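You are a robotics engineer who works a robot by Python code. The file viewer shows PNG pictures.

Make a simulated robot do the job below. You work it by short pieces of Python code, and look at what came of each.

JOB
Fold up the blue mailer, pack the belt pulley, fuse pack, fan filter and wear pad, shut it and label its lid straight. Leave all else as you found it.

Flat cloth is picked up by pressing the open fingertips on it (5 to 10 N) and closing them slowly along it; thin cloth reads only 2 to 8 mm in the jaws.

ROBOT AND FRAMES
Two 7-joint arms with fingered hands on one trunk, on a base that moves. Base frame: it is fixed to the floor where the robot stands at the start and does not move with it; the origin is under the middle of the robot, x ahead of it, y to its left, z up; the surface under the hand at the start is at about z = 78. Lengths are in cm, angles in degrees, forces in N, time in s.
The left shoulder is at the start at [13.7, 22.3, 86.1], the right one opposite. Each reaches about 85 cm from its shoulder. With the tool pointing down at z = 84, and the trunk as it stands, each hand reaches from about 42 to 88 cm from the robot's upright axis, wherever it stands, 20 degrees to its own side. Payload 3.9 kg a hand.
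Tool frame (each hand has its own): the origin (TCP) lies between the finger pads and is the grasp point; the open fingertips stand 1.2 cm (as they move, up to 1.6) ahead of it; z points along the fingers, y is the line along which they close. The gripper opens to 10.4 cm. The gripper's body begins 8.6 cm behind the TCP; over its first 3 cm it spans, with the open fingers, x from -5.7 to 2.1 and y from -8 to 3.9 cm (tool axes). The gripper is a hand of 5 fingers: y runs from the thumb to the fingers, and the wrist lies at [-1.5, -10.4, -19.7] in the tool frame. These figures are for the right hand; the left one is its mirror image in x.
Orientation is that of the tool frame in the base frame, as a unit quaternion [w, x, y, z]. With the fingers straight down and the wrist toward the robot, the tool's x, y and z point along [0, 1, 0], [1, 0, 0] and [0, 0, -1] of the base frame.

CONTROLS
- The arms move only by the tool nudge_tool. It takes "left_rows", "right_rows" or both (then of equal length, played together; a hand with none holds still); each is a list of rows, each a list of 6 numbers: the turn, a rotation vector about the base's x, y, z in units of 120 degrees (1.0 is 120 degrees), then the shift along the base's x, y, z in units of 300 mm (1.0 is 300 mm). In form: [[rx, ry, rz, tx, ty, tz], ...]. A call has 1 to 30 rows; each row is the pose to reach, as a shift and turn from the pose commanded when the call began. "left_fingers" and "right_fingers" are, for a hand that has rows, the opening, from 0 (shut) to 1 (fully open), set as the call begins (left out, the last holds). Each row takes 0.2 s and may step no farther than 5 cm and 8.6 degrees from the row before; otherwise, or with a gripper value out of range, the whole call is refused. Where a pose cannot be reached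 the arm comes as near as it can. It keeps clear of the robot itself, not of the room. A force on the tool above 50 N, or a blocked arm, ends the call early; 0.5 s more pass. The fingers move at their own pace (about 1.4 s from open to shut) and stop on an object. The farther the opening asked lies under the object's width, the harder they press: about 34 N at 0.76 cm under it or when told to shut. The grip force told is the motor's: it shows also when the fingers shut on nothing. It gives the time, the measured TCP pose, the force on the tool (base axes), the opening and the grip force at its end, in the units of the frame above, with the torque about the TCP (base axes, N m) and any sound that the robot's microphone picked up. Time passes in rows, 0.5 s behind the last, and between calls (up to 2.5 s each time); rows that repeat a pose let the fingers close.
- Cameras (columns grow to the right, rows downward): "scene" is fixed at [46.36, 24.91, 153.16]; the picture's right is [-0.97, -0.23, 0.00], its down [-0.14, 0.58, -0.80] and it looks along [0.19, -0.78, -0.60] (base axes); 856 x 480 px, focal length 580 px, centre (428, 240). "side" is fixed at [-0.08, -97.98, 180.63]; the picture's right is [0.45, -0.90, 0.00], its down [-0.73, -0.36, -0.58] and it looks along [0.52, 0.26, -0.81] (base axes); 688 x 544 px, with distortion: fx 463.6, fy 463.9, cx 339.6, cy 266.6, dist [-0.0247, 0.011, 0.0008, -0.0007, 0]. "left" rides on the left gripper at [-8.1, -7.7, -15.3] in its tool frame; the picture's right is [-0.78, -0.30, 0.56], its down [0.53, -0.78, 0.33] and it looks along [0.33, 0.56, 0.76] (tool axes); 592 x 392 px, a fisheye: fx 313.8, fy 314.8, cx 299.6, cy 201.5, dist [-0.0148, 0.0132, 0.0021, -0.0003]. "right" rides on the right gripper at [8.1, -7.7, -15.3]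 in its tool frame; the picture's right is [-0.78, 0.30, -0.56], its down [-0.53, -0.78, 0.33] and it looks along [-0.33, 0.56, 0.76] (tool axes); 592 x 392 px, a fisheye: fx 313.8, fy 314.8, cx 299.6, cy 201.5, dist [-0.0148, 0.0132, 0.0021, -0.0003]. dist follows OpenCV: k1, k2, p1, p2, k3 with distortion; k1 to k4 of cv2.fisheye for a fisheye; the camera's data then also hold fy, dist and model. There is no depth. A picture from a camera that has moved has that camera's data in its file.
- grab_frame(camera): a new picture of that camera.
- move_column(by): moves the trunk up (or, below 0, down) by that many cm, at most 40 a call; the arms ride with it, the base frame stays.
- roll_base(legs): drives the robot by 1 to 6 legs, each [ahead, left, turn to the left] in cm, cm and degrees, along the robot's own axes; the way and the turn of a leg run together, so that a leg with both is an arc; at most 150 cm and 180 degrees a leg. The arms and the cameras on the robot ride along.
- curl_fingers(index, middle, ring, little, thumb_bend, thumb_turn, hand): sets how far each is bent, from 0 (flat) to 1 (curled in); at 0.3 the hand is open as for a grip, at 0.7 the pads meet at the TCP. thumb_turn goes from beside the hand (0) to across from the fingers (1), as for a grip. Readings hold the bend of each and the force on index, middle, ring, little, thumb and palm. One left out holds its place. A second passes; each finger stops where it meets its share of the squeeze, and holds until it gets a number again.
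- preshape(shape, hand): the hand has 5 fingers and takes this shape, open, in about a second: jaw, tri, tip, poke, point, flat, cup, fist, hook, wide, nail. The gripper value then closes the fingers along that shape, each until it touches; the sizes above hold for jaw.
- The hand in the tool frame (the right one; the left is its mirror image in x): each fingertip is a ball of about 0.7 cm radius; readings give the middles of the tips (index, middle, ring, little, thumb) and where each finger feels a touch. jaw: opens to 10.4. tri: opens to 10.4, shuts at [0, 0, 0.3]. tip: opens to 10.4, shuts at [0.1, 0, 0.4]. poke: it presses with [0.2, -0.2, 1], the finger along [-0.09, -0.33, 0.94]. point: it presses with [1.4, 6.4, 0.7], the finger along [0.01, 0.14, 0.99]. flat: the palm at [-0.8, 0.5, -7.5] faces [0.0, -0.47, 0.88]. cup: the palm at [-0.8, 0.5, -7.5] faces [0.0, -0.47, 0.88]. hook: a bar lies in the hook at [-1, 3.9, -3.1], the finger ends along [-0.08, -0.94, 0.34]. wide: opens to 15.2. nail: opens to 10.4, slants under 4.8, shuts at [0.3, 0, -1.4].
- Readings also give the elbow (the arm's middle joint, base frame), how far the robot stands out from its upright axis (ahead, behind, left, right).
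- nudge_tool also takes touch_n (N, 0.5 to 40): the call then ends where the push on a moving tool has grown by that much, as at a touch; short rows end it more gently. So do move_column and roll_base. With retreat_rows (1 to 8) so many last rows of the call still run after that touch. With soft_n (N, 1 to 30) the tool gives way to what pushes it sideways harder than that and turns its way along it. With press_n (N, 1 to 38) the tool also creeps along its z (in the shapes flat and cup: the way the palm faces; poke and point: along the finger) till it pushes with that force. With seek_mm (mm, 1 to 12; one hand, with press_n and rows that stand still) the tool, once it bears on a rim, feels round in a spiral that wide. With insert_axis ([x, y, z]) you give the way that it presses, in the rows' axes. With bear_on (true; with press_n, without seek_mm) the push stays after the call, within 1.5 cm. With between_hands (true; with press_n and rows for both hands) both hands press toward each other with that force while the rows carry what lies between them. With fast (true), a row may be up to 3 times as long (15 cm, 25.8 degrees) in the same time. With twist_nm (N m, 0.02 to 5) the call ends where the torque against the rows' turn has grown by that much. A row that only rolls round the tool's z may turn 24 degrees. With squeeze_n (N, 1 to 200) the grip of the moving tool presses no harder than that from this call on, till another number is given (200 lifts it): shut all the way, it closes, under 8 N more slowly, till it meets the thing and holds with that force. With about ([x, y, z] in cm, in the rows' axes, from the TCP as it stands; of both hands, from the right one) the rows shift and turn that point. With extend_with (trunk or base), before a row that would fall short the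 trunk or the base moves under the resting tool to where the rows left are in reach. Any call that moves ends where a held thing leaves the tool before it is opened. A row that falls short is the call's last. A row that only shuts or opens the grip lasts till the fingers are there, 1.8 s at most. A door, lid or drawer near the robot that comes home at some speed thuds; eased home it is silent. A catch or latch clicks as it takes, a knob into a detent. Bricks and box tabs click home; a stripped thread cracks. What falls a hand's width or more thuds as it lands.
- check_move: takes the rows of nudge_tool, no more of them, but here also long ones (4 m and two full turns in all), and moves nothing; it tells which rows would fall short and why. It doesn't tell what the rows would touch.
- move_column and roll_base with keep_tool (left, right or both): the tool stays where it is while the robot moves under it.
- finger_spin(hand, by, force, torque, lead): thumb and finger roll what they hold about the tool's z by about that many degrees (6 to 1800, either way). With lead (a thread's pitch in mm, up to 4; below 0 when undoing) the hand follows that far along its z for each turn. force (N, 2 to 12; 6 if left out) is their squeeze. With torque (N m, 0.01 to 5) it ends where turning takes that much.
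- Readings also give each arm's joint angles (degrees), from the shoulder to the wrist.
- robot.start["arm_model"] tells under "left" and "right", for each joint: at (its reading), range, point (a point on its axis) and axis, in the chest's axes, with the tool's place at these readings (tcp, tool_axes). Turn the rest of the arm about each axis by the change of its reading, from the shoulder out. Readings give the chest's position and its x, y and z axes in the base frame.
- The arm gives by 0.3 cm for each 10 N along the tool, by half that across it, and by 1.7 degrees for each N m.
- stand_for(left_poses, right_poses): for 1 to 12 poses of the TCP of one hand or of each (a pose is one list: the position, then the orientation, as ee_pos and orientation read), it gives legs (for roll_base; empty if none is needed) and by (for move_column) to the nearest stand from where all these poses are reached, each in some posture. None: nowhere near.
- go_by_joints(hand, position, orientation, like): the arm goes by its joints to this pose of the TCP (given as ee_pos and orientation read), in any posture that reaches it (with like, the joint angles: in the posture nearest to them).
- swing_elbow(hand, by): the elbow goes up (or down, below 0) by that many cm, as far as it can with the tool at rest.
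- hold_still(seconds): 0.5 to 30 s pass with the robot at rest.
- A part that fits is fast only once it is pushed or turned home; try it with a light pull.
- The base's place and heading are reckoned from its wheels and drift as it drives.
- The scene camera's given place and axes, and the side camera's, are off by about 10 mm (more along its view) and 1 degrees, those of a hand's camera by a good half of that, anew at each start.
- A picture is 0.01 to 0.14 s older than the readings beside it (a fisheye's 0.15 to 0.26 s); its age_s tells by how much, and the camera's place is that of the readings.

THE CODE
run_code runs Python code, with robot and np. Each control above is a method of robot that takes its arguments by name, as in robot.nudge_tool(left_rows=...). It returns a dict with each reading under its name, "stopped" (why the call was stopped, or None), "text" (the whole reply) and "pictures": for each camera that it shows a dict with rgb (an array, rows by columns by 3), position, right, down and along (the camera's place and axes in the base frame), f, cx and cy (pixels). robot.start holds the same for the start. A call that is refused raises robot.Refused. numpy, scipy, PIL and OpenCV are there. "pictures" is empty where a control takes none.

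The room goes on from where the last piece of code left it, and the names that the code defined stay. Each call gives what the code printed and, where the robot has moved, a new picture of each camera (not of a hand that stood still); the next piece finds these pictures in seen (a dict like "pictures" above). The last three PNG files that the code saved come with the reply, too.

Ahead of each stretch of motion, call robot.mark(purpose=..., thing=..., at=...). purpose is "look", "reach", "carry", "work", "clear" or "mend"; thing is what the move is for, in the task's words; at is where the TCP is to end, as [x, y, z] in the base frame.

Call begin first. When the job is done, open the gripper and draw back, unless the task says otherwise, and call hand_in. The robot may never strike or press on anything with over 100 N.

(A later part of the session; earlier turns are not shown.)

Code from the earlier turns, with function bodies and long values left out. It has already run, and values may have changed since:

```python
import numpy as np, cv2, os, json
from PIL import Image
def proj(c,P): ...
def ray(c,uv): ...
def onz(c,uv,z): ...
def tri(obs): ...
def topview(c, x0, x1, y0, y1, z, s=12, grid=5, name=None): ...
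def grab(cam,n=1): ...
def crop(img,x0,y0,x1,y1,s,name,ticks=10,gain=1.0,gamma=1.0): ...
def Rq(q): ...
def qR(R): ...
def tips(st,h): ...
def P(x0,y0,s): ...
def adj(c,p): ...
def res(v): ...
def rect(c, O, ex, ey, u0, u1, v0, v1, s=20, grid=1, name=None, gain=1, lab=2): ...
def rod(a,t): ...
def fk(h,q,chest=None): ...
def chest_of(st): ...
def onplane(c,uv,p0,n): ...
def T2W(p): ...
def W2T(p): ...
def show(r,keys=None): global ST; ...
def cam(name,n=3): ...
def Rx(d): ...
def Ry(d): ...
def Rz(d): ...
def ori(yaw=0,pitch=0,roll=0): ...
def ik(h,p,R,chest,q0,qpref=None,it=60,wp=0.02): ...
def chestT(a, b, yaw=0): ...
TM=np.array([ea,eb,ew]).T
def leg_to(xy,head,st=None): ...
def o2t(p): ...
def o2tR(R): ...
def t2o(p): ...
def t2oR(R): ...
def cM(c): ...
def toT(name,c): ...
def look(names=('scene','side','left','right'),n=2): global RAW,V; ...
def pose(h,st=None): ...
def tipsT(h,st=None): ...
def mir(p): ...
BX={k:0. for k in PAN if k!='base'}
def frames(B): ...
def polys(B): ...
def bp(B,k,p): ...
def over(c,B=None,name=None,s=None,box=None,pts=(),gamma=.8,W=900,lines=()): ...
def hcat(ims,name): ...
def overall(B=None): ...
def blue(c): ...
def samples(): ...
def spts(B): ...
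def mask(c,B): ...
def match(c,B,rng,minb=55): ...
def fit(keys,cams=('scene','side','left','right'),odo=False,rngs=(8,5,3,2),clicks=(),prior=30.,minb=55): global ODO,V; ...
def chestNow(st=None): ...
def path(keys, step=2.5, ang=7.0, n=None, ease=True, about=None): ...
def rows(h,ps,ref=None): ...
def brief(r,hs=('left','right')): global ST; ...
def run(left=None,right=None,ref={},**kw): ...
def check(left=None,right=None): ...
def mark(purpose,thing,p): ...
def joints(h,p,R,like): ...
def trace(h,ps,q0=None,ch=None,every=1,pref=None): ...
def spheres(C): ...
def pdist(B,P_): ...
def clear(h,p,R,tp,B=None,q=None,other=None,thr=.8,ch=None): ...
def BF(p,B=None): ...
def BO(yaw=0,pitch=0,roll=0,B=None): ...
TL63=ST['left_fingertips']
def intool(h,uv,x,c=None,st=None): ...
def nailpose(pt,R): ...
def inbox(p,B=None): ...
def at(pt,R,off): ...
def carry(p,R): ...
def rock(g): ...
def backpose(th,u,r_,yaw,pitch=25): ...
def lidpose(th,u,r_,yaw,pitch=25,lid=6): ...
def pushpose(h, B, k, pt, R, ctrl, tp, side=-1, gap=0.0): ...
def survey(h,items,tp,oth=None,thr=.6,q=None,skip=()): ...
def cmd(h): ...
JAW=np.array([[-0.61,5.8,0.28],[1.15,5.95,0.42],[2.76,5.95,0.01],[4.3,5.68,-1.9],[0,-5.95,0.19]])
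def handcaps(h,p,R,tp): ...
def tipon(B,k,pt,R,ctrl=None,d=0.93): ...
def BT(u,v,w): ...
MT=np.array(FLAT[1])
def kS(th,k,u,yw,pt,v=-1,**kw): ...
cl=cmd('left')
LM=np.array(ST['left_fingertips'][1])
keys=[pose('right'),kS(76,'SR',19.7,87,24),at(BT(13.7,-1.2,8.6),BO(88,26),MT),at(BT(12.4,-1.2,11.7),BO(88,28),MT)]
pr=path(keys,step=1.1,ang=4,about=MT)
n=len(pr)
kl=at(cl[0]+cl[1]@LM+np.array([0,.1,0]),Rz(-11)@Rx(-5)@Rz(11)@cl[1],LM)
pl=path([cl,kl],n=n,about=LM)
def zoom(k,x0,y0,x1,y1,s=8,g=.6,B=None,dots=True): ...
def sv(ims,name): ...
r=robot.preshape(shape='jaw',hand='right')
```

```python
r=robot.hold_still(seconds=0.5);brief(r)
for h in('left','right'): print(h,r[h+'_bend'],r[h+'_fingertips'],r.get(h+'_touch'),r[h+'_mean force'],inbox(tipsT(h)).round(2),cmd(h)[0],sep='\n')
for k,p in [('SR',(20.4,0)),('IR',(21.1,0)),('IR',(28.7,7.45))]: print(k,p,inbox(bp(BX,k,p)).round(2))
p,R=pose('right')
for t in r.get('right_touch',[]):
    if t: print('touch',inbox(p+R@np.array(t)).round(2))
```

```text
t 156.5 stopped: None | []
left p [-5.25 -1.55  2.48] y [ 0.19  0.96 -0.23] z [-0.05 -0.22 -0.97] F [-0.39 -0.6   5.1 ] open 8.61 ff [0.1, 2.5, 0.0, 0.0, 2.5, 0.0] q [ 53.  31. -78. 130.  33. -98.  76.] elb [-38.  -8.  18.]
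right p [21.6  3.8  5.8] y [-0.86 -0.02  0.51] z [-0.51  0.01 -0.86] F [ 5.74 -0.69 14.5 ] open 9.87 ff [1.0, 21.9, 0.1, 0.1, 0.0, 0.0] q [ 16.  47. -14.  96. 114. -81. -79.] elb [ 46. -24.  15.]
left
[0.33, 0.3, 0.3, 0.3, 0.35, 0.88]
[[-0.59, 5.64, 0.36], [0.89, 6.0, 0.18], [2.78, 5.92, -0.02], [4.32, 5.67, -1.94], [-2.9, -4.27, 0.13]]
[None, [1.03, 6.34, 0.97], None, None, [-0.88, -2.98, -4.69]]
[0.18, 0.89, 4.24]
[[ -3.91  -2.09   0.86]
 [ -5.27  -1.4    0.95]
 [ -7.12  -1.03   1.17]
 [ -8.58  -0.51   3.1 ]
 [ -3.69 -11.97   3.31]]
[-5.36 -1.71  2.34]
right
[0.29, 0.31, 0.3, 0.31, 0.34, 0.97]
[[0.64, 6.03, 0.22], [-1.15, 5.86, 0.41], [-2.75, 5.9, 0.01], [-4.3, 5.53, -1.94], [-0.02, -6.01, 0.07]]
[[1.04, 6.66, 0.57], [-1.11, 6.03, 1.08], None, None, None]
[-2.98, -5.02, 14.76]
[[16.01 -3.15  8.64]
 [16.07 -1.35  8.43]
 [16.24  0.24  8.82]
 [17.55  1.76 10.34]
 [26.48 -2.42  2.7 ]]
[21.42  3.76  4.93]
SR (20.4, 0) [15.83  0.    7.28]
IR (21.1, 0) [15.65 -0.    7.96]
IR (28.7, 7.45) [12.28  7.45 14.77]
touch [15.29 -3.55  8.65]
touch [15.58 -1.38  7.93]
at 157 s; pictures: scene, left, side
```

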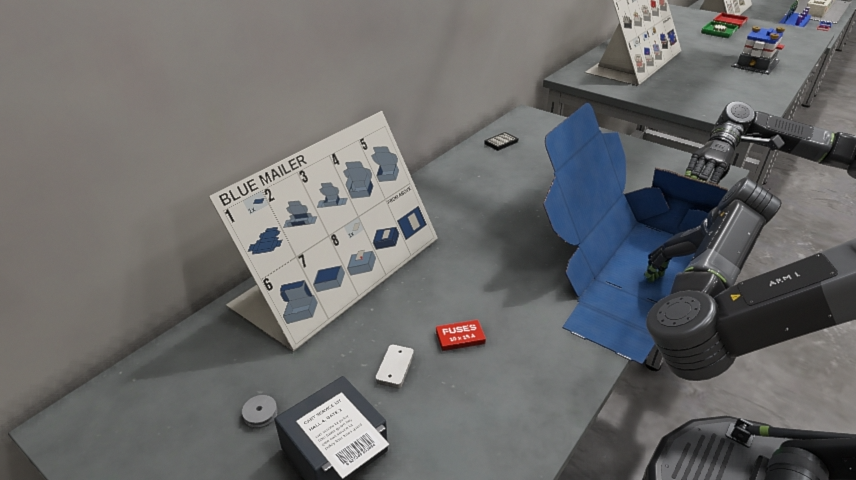

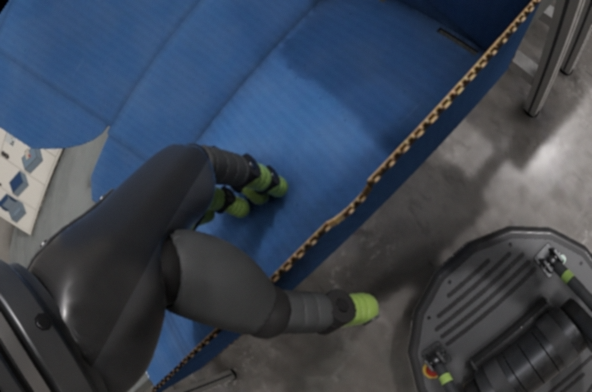

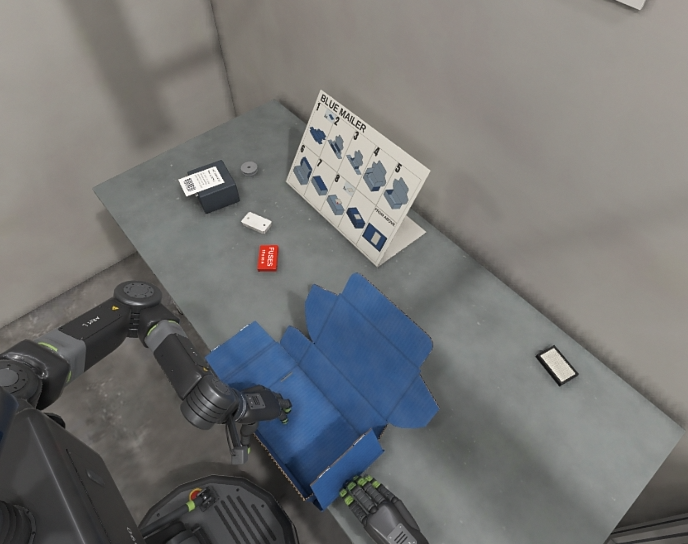

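```python
JR=np.array(JAW)*[-1,1,1];JM=np.array([-1.15,5.9,0.4])
cl=cmd('left');cr=cmd('right')
keys=[cr,at(BT(16.2,-1.3,9.3),BO(89.5,31),JM),at(BT(15.3,-1.2,11.2),BO(90,36),JM),at(BT(14.0,-1.1,12.4),BO(90,43),JM)]
pr=path(keys,step=1.0,ang=4,about=JM);n=len(pr);print(n)
pl=[(cl[0]+np.array([0,0,-0.95])*min(1,(i+1)/3),cl[1]) for i in range(n)]
r=run(left=pl,right=pr,ref={'left':cl,'right':cr})
print(inbox(tipsT('right')).round(2),r['left_finger forces'],r['left_bend'],r['left_fingertips'][4]);print(TL63)
look();BX.update(SR=71,TR=25,IR=22);fit(['a','b','yaw','F','SR','TR','B','LID'],rngs=(6,4,3,2));overall()
```

```text
7
t 159.8 stopped: None | ["left joints allow a turn about the tool's z of: [240.0, -90.0]", "right joints allow a turn about the tool's z of: [70.0, -120.0]"]
left p [-5.31 -1.36  2.07] y [ 0.19  0.96 -0.2 ] z [-0.04 -0.19 -0.98] F [-0.07 -2.86 19.4 ] open 8.57 ff [3.4, 13.2, 0.1, 0.1, 2.1, 0.0] q [ 53.  32. -78. 130.  31. -97.  76.] elb [-38.  -8.  18.]
right p [18.92  4.07  8.7 ] y [-0.76 -0.01  0.65] z [-0.65 -0.02 -0.76] F [ 0.63  0.82 -0.1 ] open 9.61 ff [0.1, 0.8, 0.1, 0.0, 0.0, 0.0] q [ 17.  43. -12.  95. 121. -82. -78.] elb [ 44. -24.  14.]
[[14.02 -2.81 12.43]
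 [13.82 -1.2  12.33]
 [14.18  0.63 12.53]
 [15.73  2.19 13.74]
 [23.15 -2.15  4.71]] [3.4, 13.2, 0.1, 0.1, 2.1, 0.0] [0.33, 0.32, 0.3, 0.3, 0.35, 0.89] [-2.9, -4.27, 0.13]
[[-0.66, 4.02, 0.48], [1.1, 3.94, 0.4], [2.7, 4.07, 0.06], [4.25, 4.08, -1.24], [0.02, -4.11, 0.37]]
{'a': (0.16, 0.0), 'b': (5.83, 0.0), 'yaw': (1.09, 0.1), 'F': (86.99, 0.4), 'SR': (74.3, 0.4), 'TR': (17.97, 0.9), 'B': (51.13, 0.5), 'LID': (9.77, 0.7)} ODO [-0.5  0.   0. ] {'scene': 146, 'side': 294, 'left': 91, 'right': 108} med 0.37
at 163 s; pictures: scene, right, left, side, a.png, b.png
```

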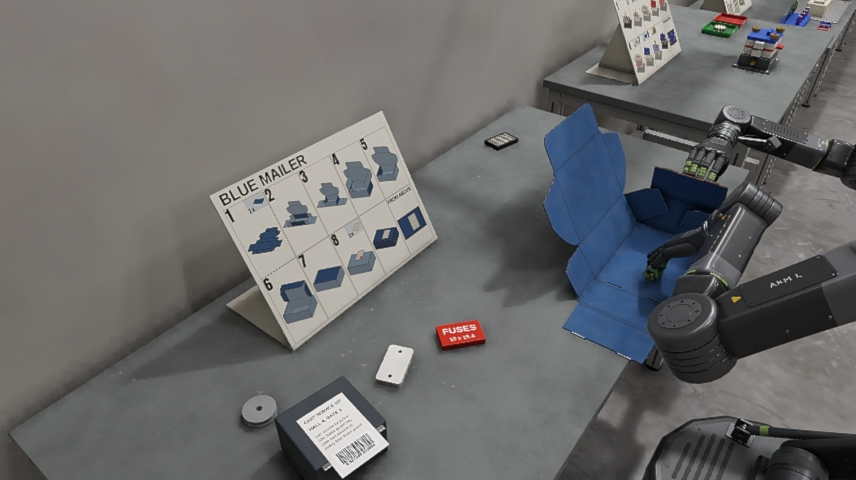

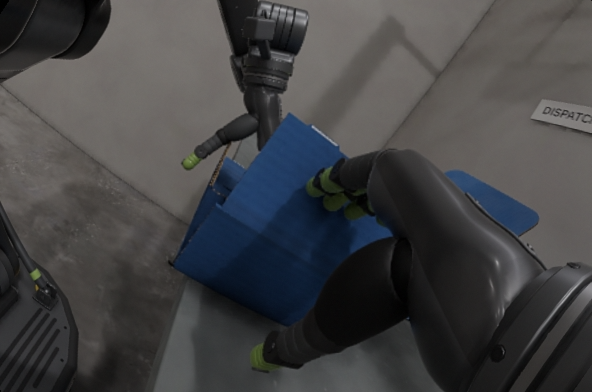

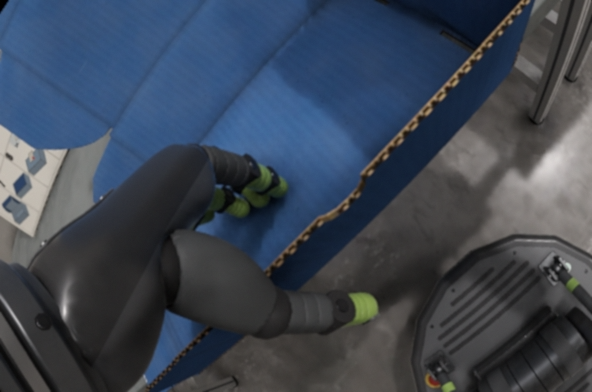

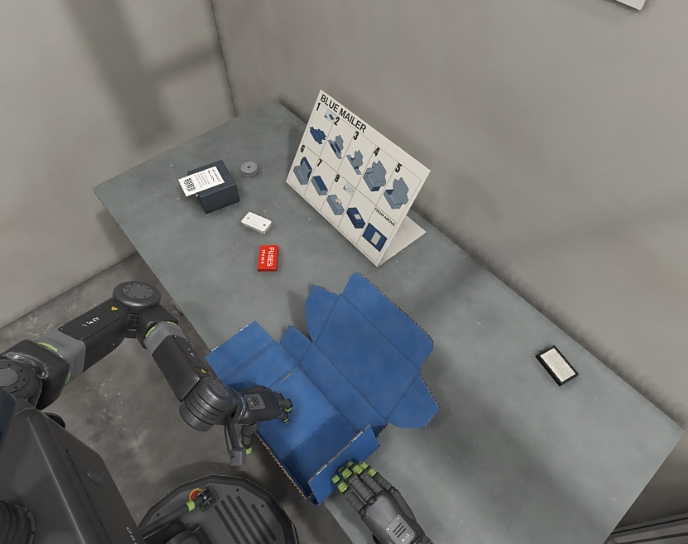

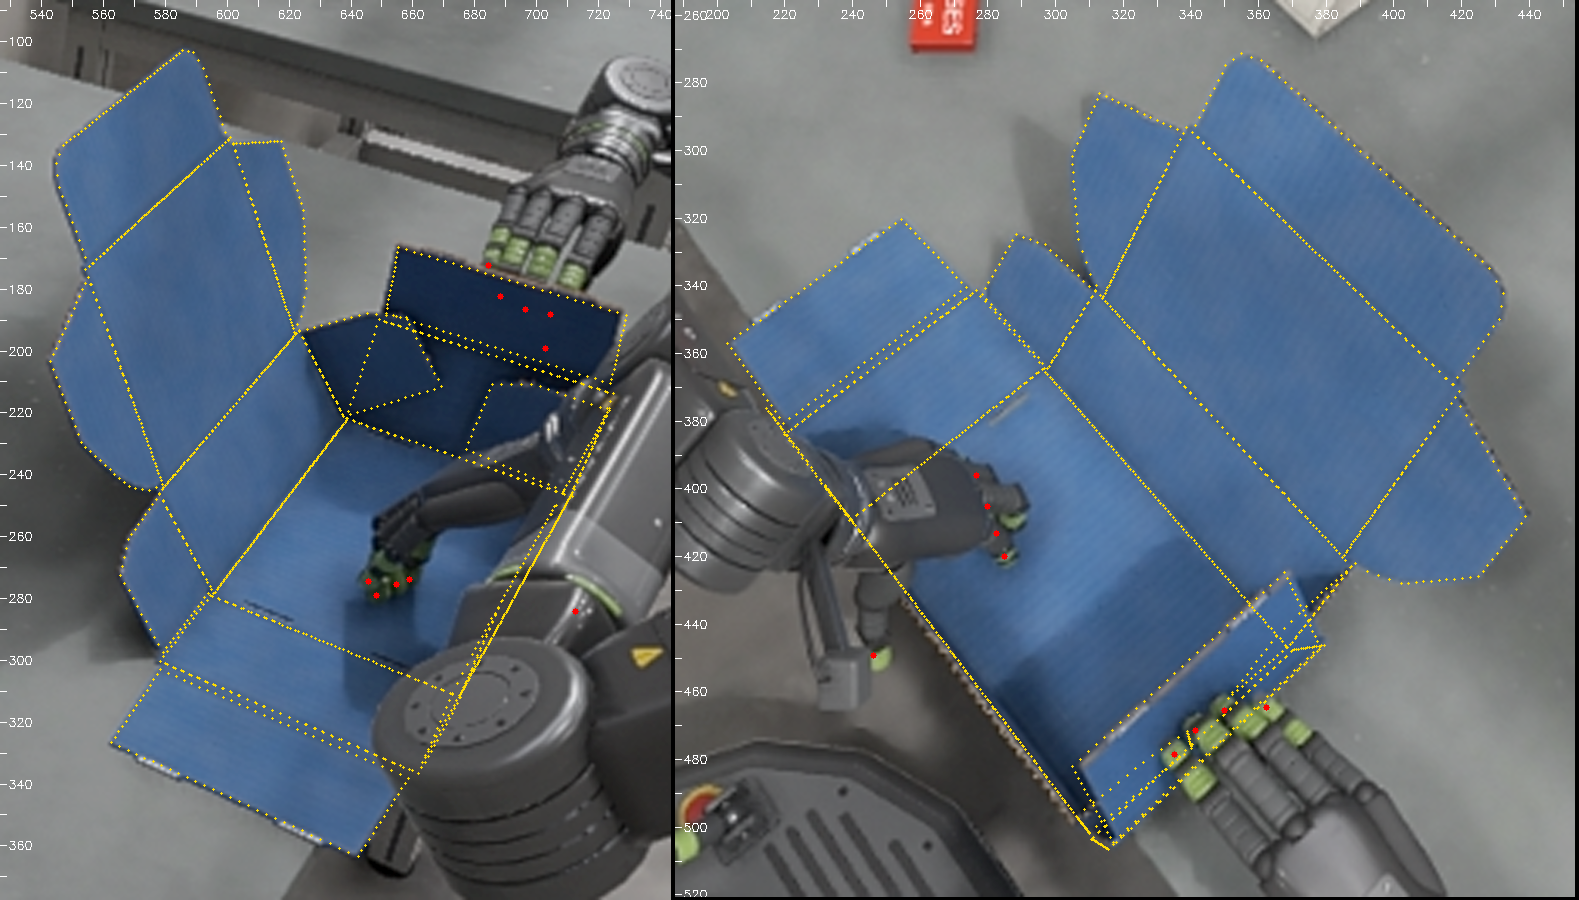

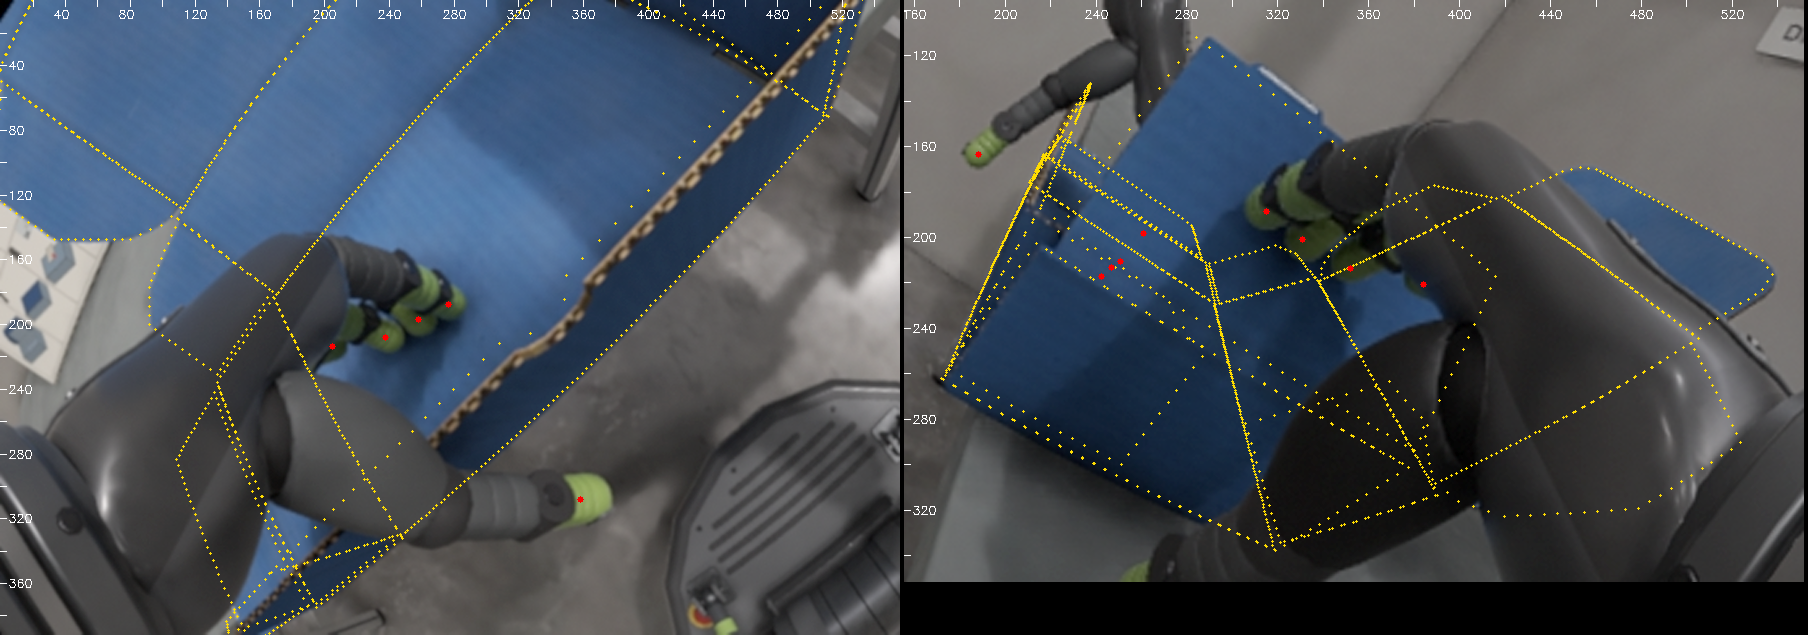

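```python
def tipg(g): return np.array([-1.1,0.7+5.2*g,0.4])
def rollpose(SR,phi,d,pt,g,v=-1.1,yw=90):
    B_=dict(BX,SR=SR,TR=phi/2,IR=phi/2);k=tipon(B_,'IR',(21.1+d,v),BO(yw,pt),tipg(g),d=.85)
    th=k[0]+k[1]@np.array([0,-0.8-5.2*g,.3]);R,t=frames(B_)['SR'];q=R.T@(th-t)
    return k,B_,(round(q[0]-12.55,2),round(-q[2]-.95,2))
g=.58;K=[]
for a in [(74,46,4.5,45),(73,62,4.5,47),(72,80,4.5,47),(72,97,4.5,46)]:
    k,B_,th=rollpose(*a,g);K.append(k);print(a,inbox(k[0]+k[1]@tipg(g)).round(2),'thumb r,gap',th)
pr=path([pose('right'),K[0]],n=3,ease=False)+path(K,step=.7,ang=4,about=tipg(g))
print(len(pr))
r=run(right=pr+[pr[-1]]*2,right_fingers=g)
print(inbox(tipsT('right')).round(2),r['right_fingertips'],r['left_finger forces'],r['right_mean force'])
look();BX.update(SR=72,TR=50,IR=47,B=70,EBR=85,EFR=85);overall()
```

```text
(74, 46, 4.5, 45) [13.11 -1.1  12.71] thumb r,gap (np.float64(8.67), np.float64(2.77))
(73, 62, 4.5, 47) [12.09 -1.1  12.12] thumb r,gap (np.float64(7.63), np.float64(1.69))
(72, 80, 4.5, 47) [11.14 -1.1  11.13] thumb r,gap (np.float64(6.44), np.float64(0.95))
(72, 97, 4.5, 46) [10.37 -1.1   9.91] thumb r,gap (np.float64(5.16), np.float64(0.65))
10
t 168.0 stopped: None | ["right joints allow a turn about the tool's z of: [60.0, -120.0]"]
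right p [13.48  3.65  7.84] y [-0.69 -0.01  0.73] z [-0.73 -0.01 -0.69] F [0.29 0.34 6.3 ] open 6.1 ff [0.1, 5.4, 0.0, 0.0, 0.1, 0.1] q [ 15.  36. -14.  96. 120. -78. -80.] elb [ 41. -24.  11.]
[[10.38 -3.05 10.24]
 [10.26 -1.32 10.39]
 [10.67  0.33 10.6 ]
 [11.36  1.82 11.67]
 [15.71 -2.42  4.89]] [[0.61, 3.73, 0.45], [-1.12, 3.92, 0.44], [-2.77, 3.79, -0.01], [-4.26, 4.09, -1.24], [-0.01, -3.82, 0.25]] [3.2, 13.4, 0.0, 0.0, 1.5, 0.1] [-0.5, -1.42, 5.01]
at 168 s; pictures: scene, right, side, a.png, b.png
```

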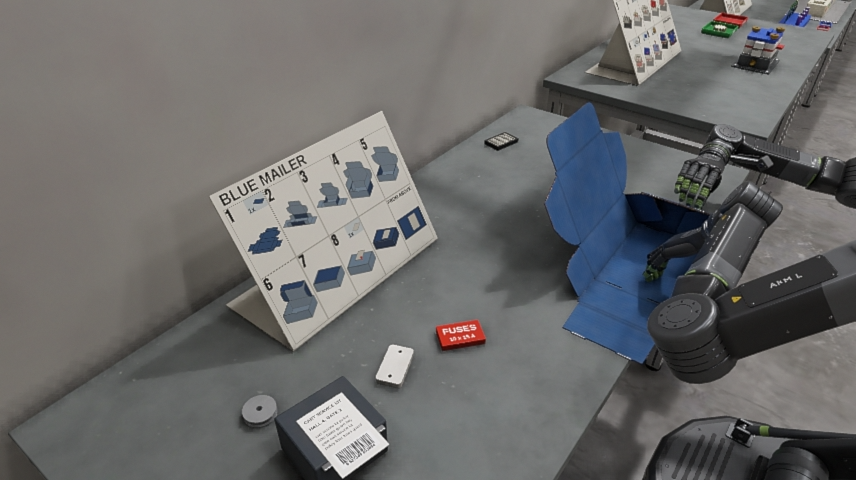

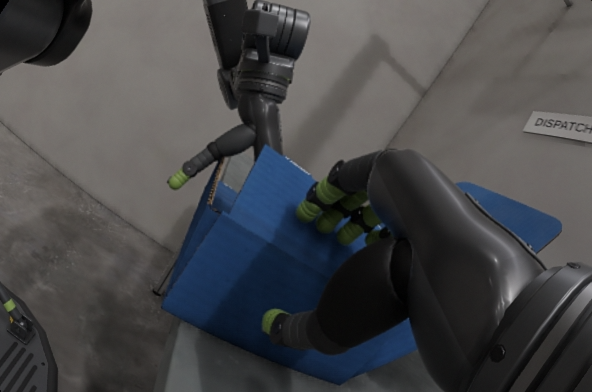

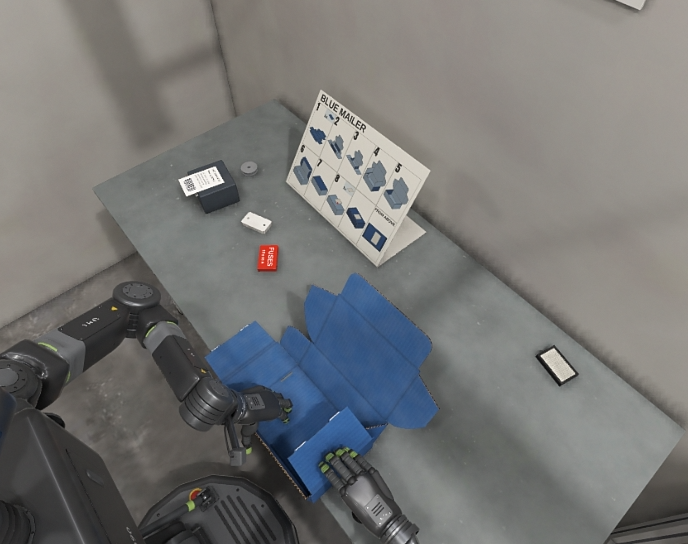

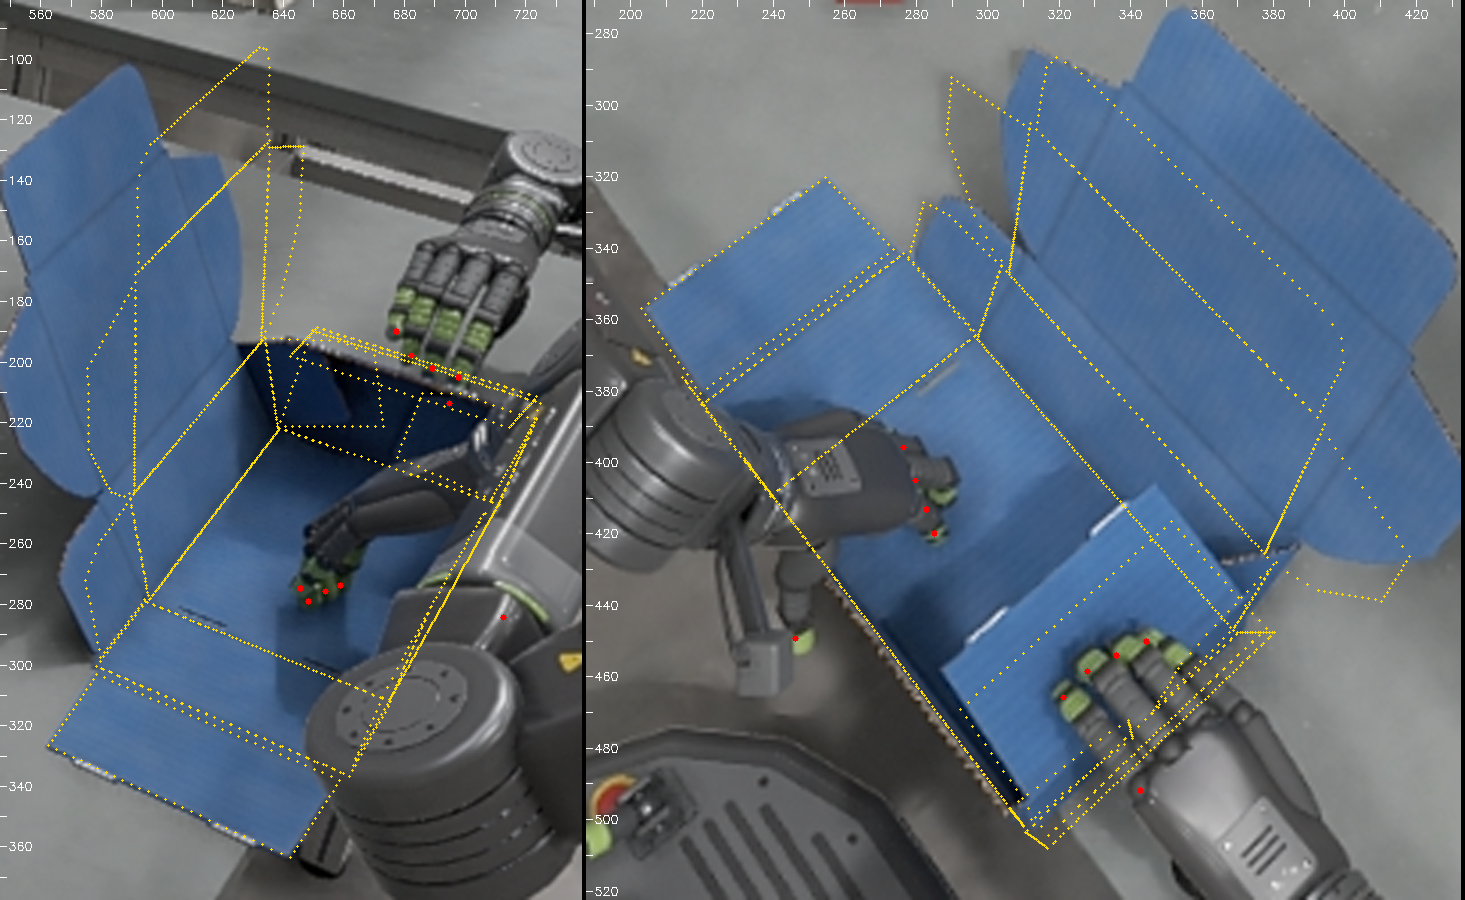

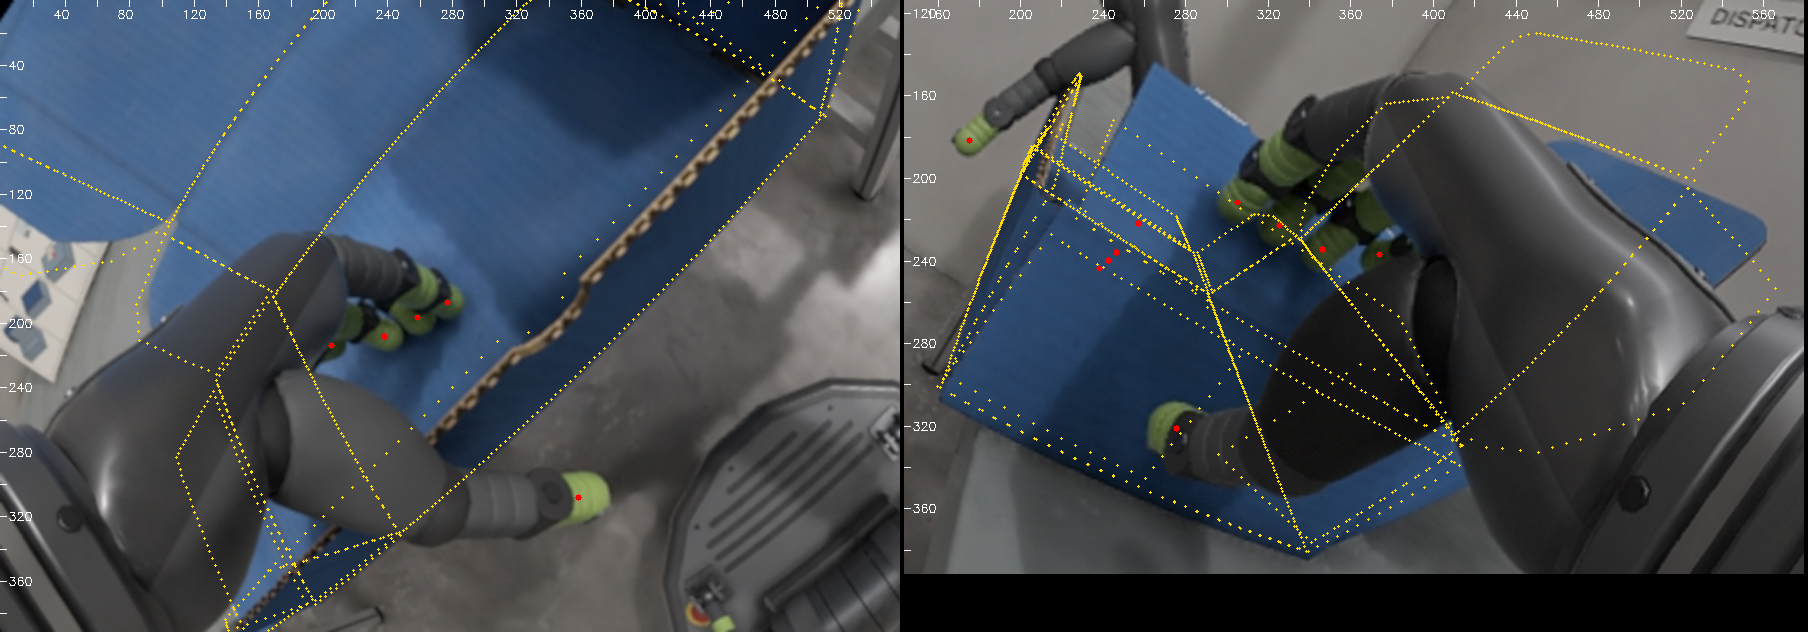

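```python
BX.update(SR=83,TR=38,IR=36,B=52,EBR=110,EFR=90)
fit(['a','b','yaw','F','SR','TR','B','LID'],rngs=(6,4,3,2))
sv([zoom('scene',610,160,740,260,7,dots=False),zoom('side',290,400,400,520,7,dots=False)],'a.png')
sv([zoom('scene',610,160,740,260,7),zoom('side',290,400,400,520,7)],'b.png')
for k,p in [('EBR',(19.8,14.1)),('EBR',(17.4,15.3)),('EFR',(19.8,-14.1)),('EFR',(17.4,-15.3)),('SR',(20.4,0)),('IR',(21.1,0)),('IR',(28.7,7.45))]: print(k,p,inbox(bp(BX,k,p)).round(2))
```

```text
{'a': (0.27, 0.0), 'b': (5.84, 0.0), 'yaw': (1.18, 0.1), 'F': (87.48, 0.4), 'SR': (86.09, 1.0), 'TR': (31.23, 3.6), 'B': (52.05, 0.5), 'LID': (9.95, 0.7)} ODO [-0.5  0.   0. ] {'scene': 137, 'side': 282, 'left': 86, 'right': 142} med 0.32
EBR (19.8, 14.1) [9.67 6.16 9.32]
EBR (17.4, 15.3) [10.49  8.67  8.88]
EFR (19.8, -14.1) [12.25 -0.72  6.58]
EFR (17.4, -15.3) [12.25 -3.18  7.67]
SR (20.4, 0) [13.09 -0.    7.98]
IR (21.1, 0) [12.76 -0.    8.6 ]
IR (28.7, 7.45) [ 5.97  7.45 12.02]
at 168 s; pictures: a.png, b.png
```

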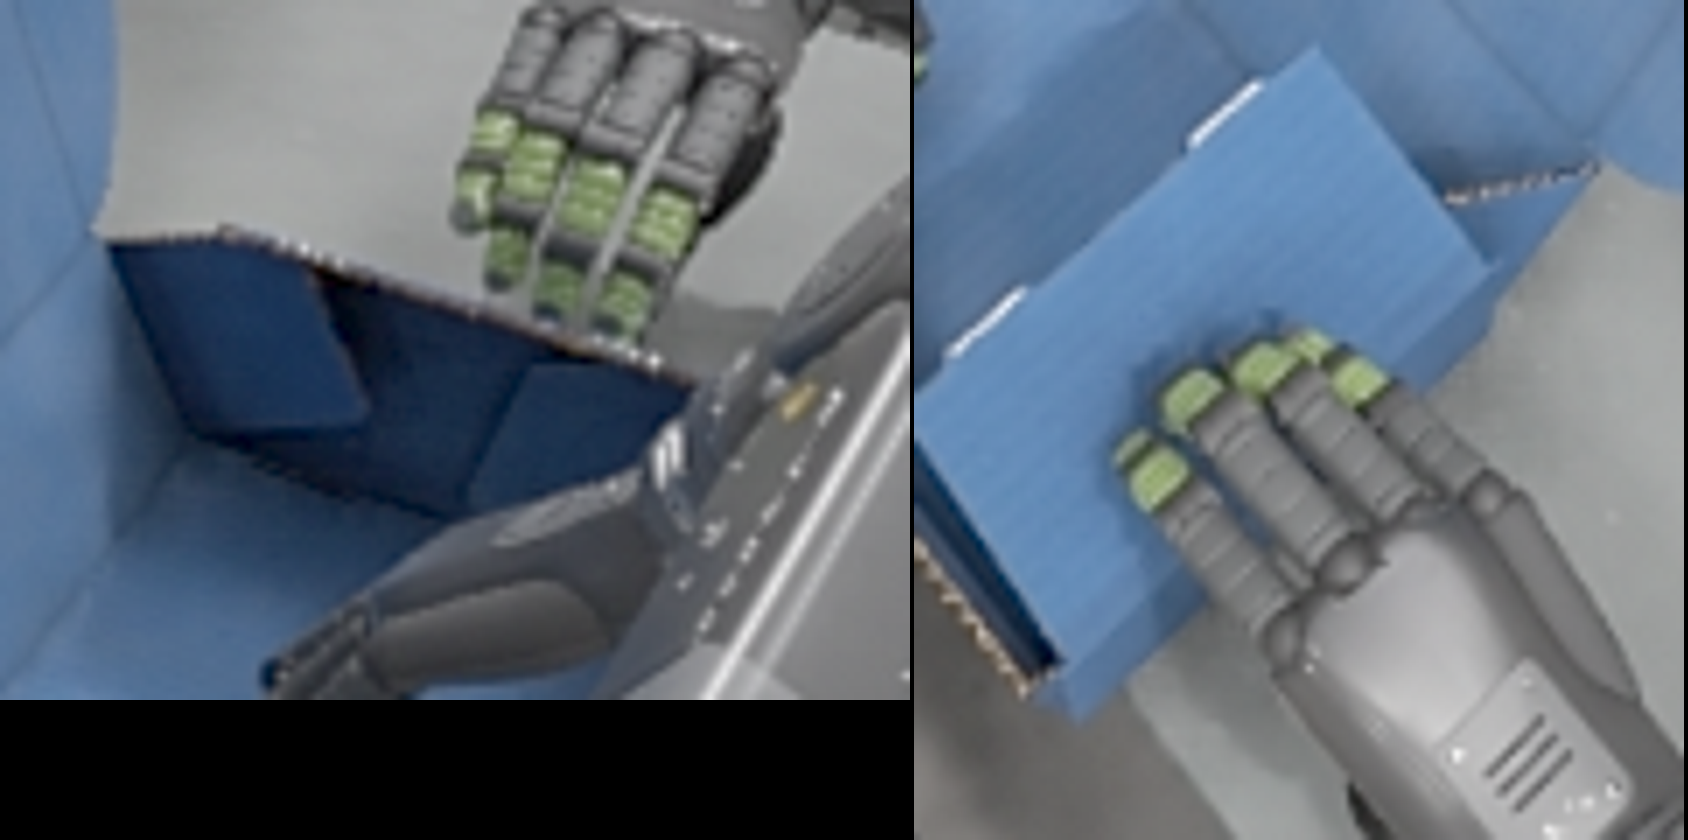

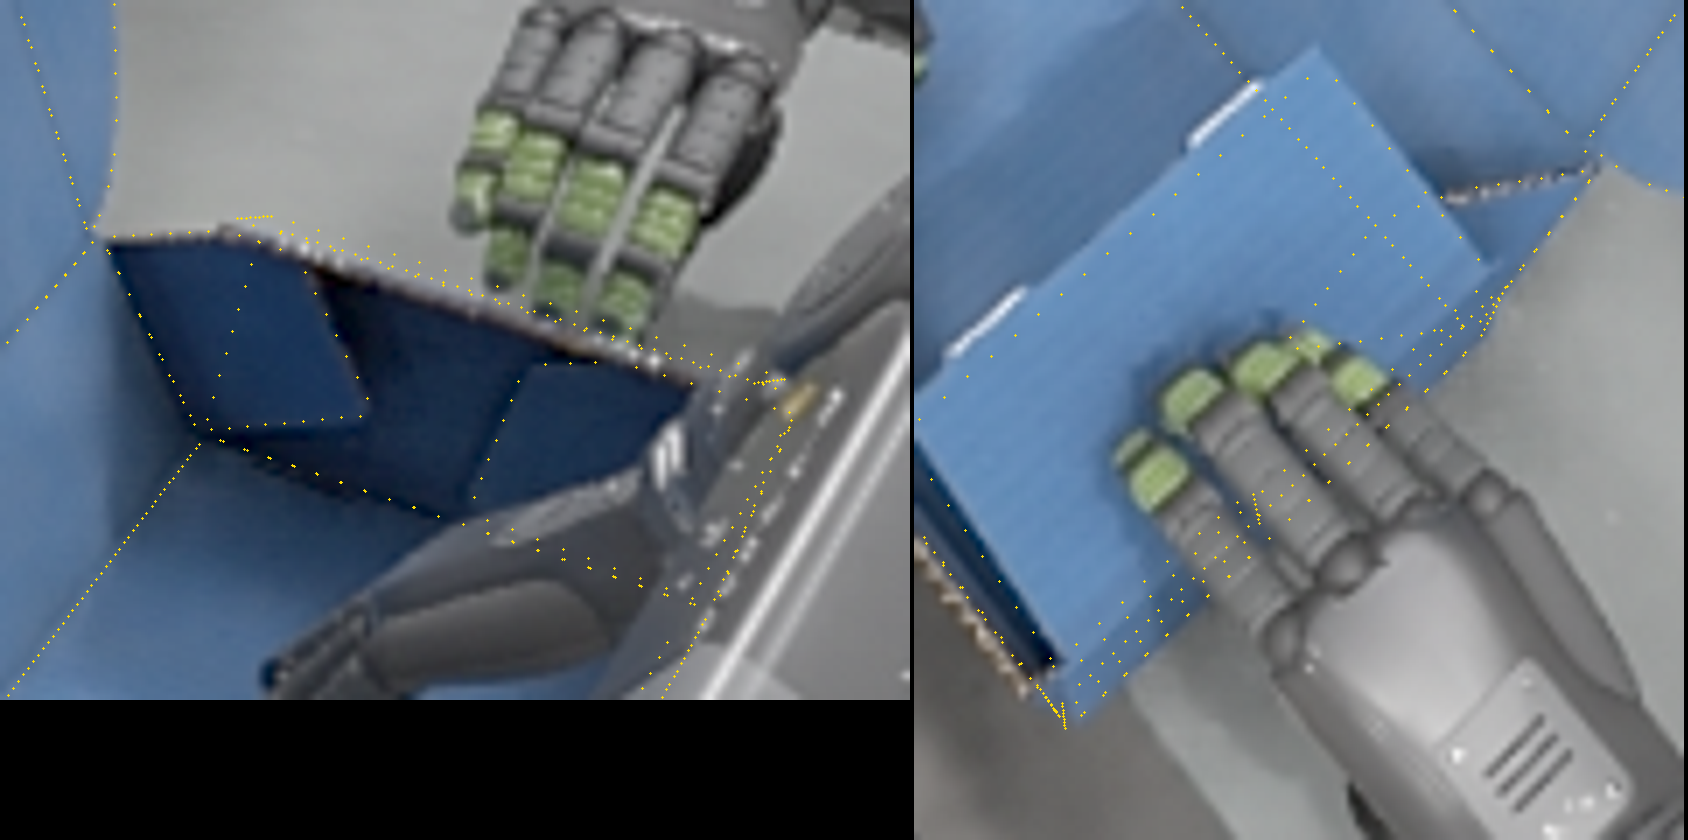

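```python
BX.update(SR=87,TR=36,IR=35,F=85)
k,B_,th=rollpose(88.5,84,4.4,42,g);print(inbox(k[0]+k[1]@tipg(g)),th);kR=k
LT=np.array([1.15,5.95,0.42])
def edge(B,L,T): return inbox(bp(dict(BX,B=B,LID=L,TK=T),'TK',(3,38.8)))
for a in [(52,10,-1),(60,15,1),(68,20,2),(76,24,3),(85,29,5)]: print(a,edge(*a).round(1))
Bk=dict(B_,F=76,EBR=120)
items=[('up',(BT(-5.4,-7.0,10.8),BO(-12,-10)),Bk),('mid',(BT(-2.5,2,23),BO(-11,-4)),Bk),('over',at(BT(1.5,21.5,29.5),BO(-10,0),LT),Bk),('behind',at(BT(2,25.6,27.5),BO(-10,0),LT),Bk),('in',at(BT(2,25.3,24),BO(-10,0),LT),Bk)]
for a in [(60,15,1),(68,20,2),(76,24,3),(85,29,5)]:
    B2=dict(Bk,B=a[0],LID=a[1],TK=a[2]);items.append((a,tipon(B2,'TK',(2,35.8),BO(-8,0),LT,d=1.1),B2))
othR=handcaps('right',*kR,np.array(ST['right_fingertips']))
survey('left',items,JAW,othR,thr=1.2)
for lab,(p,R),B2 in items: print(lab,inbox(p+R@LT).round(1),clear('right',*kR,np.array(ST['right_fingertips']),B2,thr=2.5).keys() if lab==(85,29,5) else '')
print(robot.check_move(left_rows=rows('left',[i[1] for i in items]))['text'][:100])
```

```text
[ 8.05 -1.1   9.95] (np.float64(4.86), np.float64(0.09))
(52, 10, -1) [ 3.  23.7 26.5]
(60, 15, 1) [ 3.  17.7 29.2]
(68, 20, 2) [ 3.  11.5 30.4]
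(76, 24, 3) [ 3.   5.5 30.3]
(85, 29, 5) [ 3.  -1.3 28.6]
up [  73.   30.  -82.  135.   49. -100.   87.] 0.0 elb [-37.  -3.  27.] wr [-8. -8. 32.] {}
mid [ 97.  27. -80. 119.  65. -94.  81.] 0.0 elb [-35.  -1.  39.] wr [-5. -1. 43.] {}
over [104.  15. -82.  86.  67. -84.  62.] 0.0 elb [-29.   1.  43.] wr [-2. 11. 50.] {}
behind [103.  12. -85.  76.  67. -79.  57.] 0.0 elb [-27.   1.  42.] wr [-1. 15. 48.] {'f0/TK': 1.1}
in [100.  13. -87.  79.  64. -76.  60.] 0.0 elb [-28.   1.  41.] wr [-1. 15. 44.] {'f3/TK': 1.0, 'f0/TK': -0.0, 'f2/TK': 0.6, 'f1/TK': -0.1}
(60, 15, 1) [105.  16. -88.  95.  67. -83.  74.] 0.0 elb [-30.   0.  43.] wr [-0.  8. 46.] {'f3/TK': -0.4, 'f0/TK': -0.7, 'f2/TK': -0.6, 'f1/TK': -0.6}
(68, 20, 2) [111.  18. -90. 105.  71. -86.  83.] 0.0 elb [-30.  -1.  46.] wr [-0.  2. 48.] {'f3/TK': 0.3, 'f0/TK': -0.6, 'f2/TK': 0.0, 'f1/TK': -0.6}
(76, 24, 3) [116.  18. -92. 115.  75. -86.  92.] 0.0 elb [-30.  -2.  49.] wr [-0. -3. 48.] {'f3/TK': 1.0, 'f0/TK': -0.0, 'f2/TK': 0.7, 'f1/TK': 0.0}
(85, 29, 5) [122.  15. -93. 125.  79. -87. 104.] 0.0 elb [-29.  -3.  52.] wr [-0. -9. 47.] {'f0/TK': 0.1, 'f2/TK': 0.7, 'f1/TK': 0.3}
up [-5.3 -1.1  9.4] 
mid [-2.5  8.  22.2] 
over [ 1.5 21.5 29.5] 
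behind [ 2.  25.6 27.5] 
in [ 2.  25.3 24. ] 
(60, 15, 1) [ 2.  18.1 26. ] 
(68, 20, 2) [ 2.  12.6 27.4] 
(76, 24, 3) [ 2.   7.3 27.6] 
(85, 29, 5) [ 2.   1.2 26.6] dict_keys(['th/EFR', 'th/SR', 'th/TR', 'f3/IR', 'f0/IR', 'f2/IR', 'f1/IR', 'f3/DR', 'palm/DR'])
every row is in reach
left fingertips at the last pose, as now bent (base frame): [[20.3, -81.4, 104
at 168 s; pictures: scene, side
```

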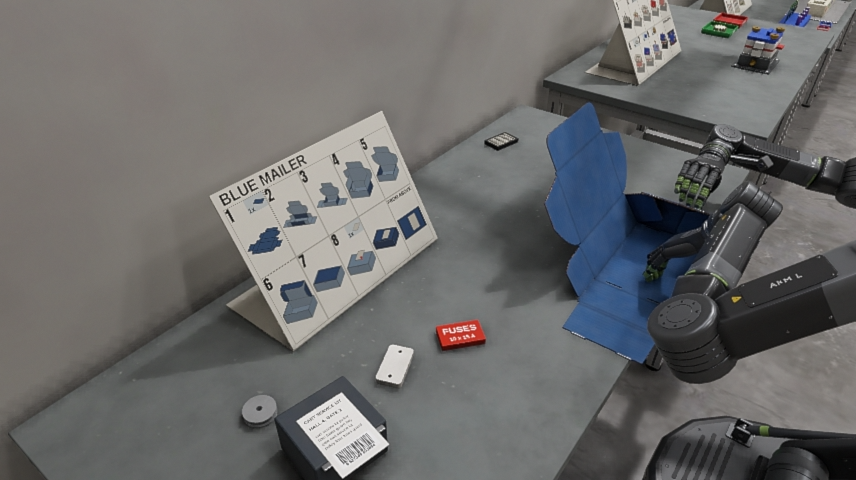

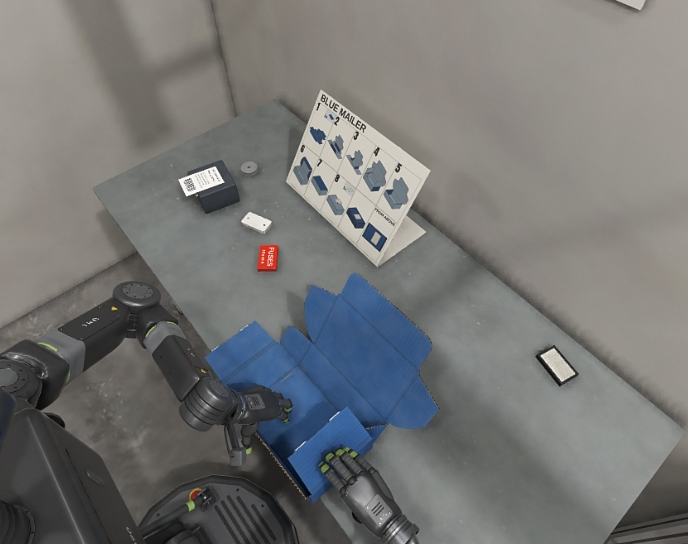

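```python
cr=cmd('right');print(inbox(cr[0]+cr[1]@tipg(g)))
kR=at(BT(8.15,-1.1,9.6),BO(90,41),tipg(g))
pr=path([cr,kR],n=5,about=tipg(g))
r=run(right=pr+[pr[-1]]*2,ref={'right':cr})
print(inbox(tipsT('right')).round(2),r['left_finger forces'],TM.T@np.array(r['right_mean force']))
look();BX.update(SR=89,TR=43,IR=40,EBR=120)
fit(['a','b','yaw','F','SR','TR','B','LID'],rngs=(4,3,2))
sv([zoom('scene',610,160,740,260,7),zoom('side',290,400,400,520,7)],'b.png')
```

```text
[10.32 -1.26 10.03]
t 170.0 stopped: None | ["right joints allow a turn about the tool's z of: [200.0, -130.0]"]
right p [11.65  3.92  7.63] y [-0.76 -0.02  0.66] z [-0.66 -0.01 -0.76] F [ 4.25 -0.02  4.7 ] open 6.1 ff [0.1, 5.8, 0.0, 0.0, 0.0, 0.0] q [ 17.  36. -17. 100. 113. -75. -74.] elb [ 41. -23.  11.]
[[ 8.23 -2.76  9.73]
 [ 8.09 -0.93  9.84]
 [ 8.49  0.62 10.13]
 [ 9.07  2.11 11.25]
 [14.07 -2.14  4.94]] [5.2, 12.8, 0.0, 0.0, 0.0, 0.1] [ 5.15 -0.68  6.33]
{'a': (0.25, 0.0), 'b': (5.82, 0.0), 'yaw': (1.16, 0.1), 'F': (87.07, 0.5), 'SR': (96.56, 0.7), 'TR': (51.77, 6.5), 'B': (55.12, 0.5), 'LID': (9.91, 0.7)} ODO [-0.5  0.   0. ] {'scene': 175, 'side': 275, 'left': 89, 'right': 118} med 0.33
at 170 s; pictures: scene, right, left, side, b.png
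```

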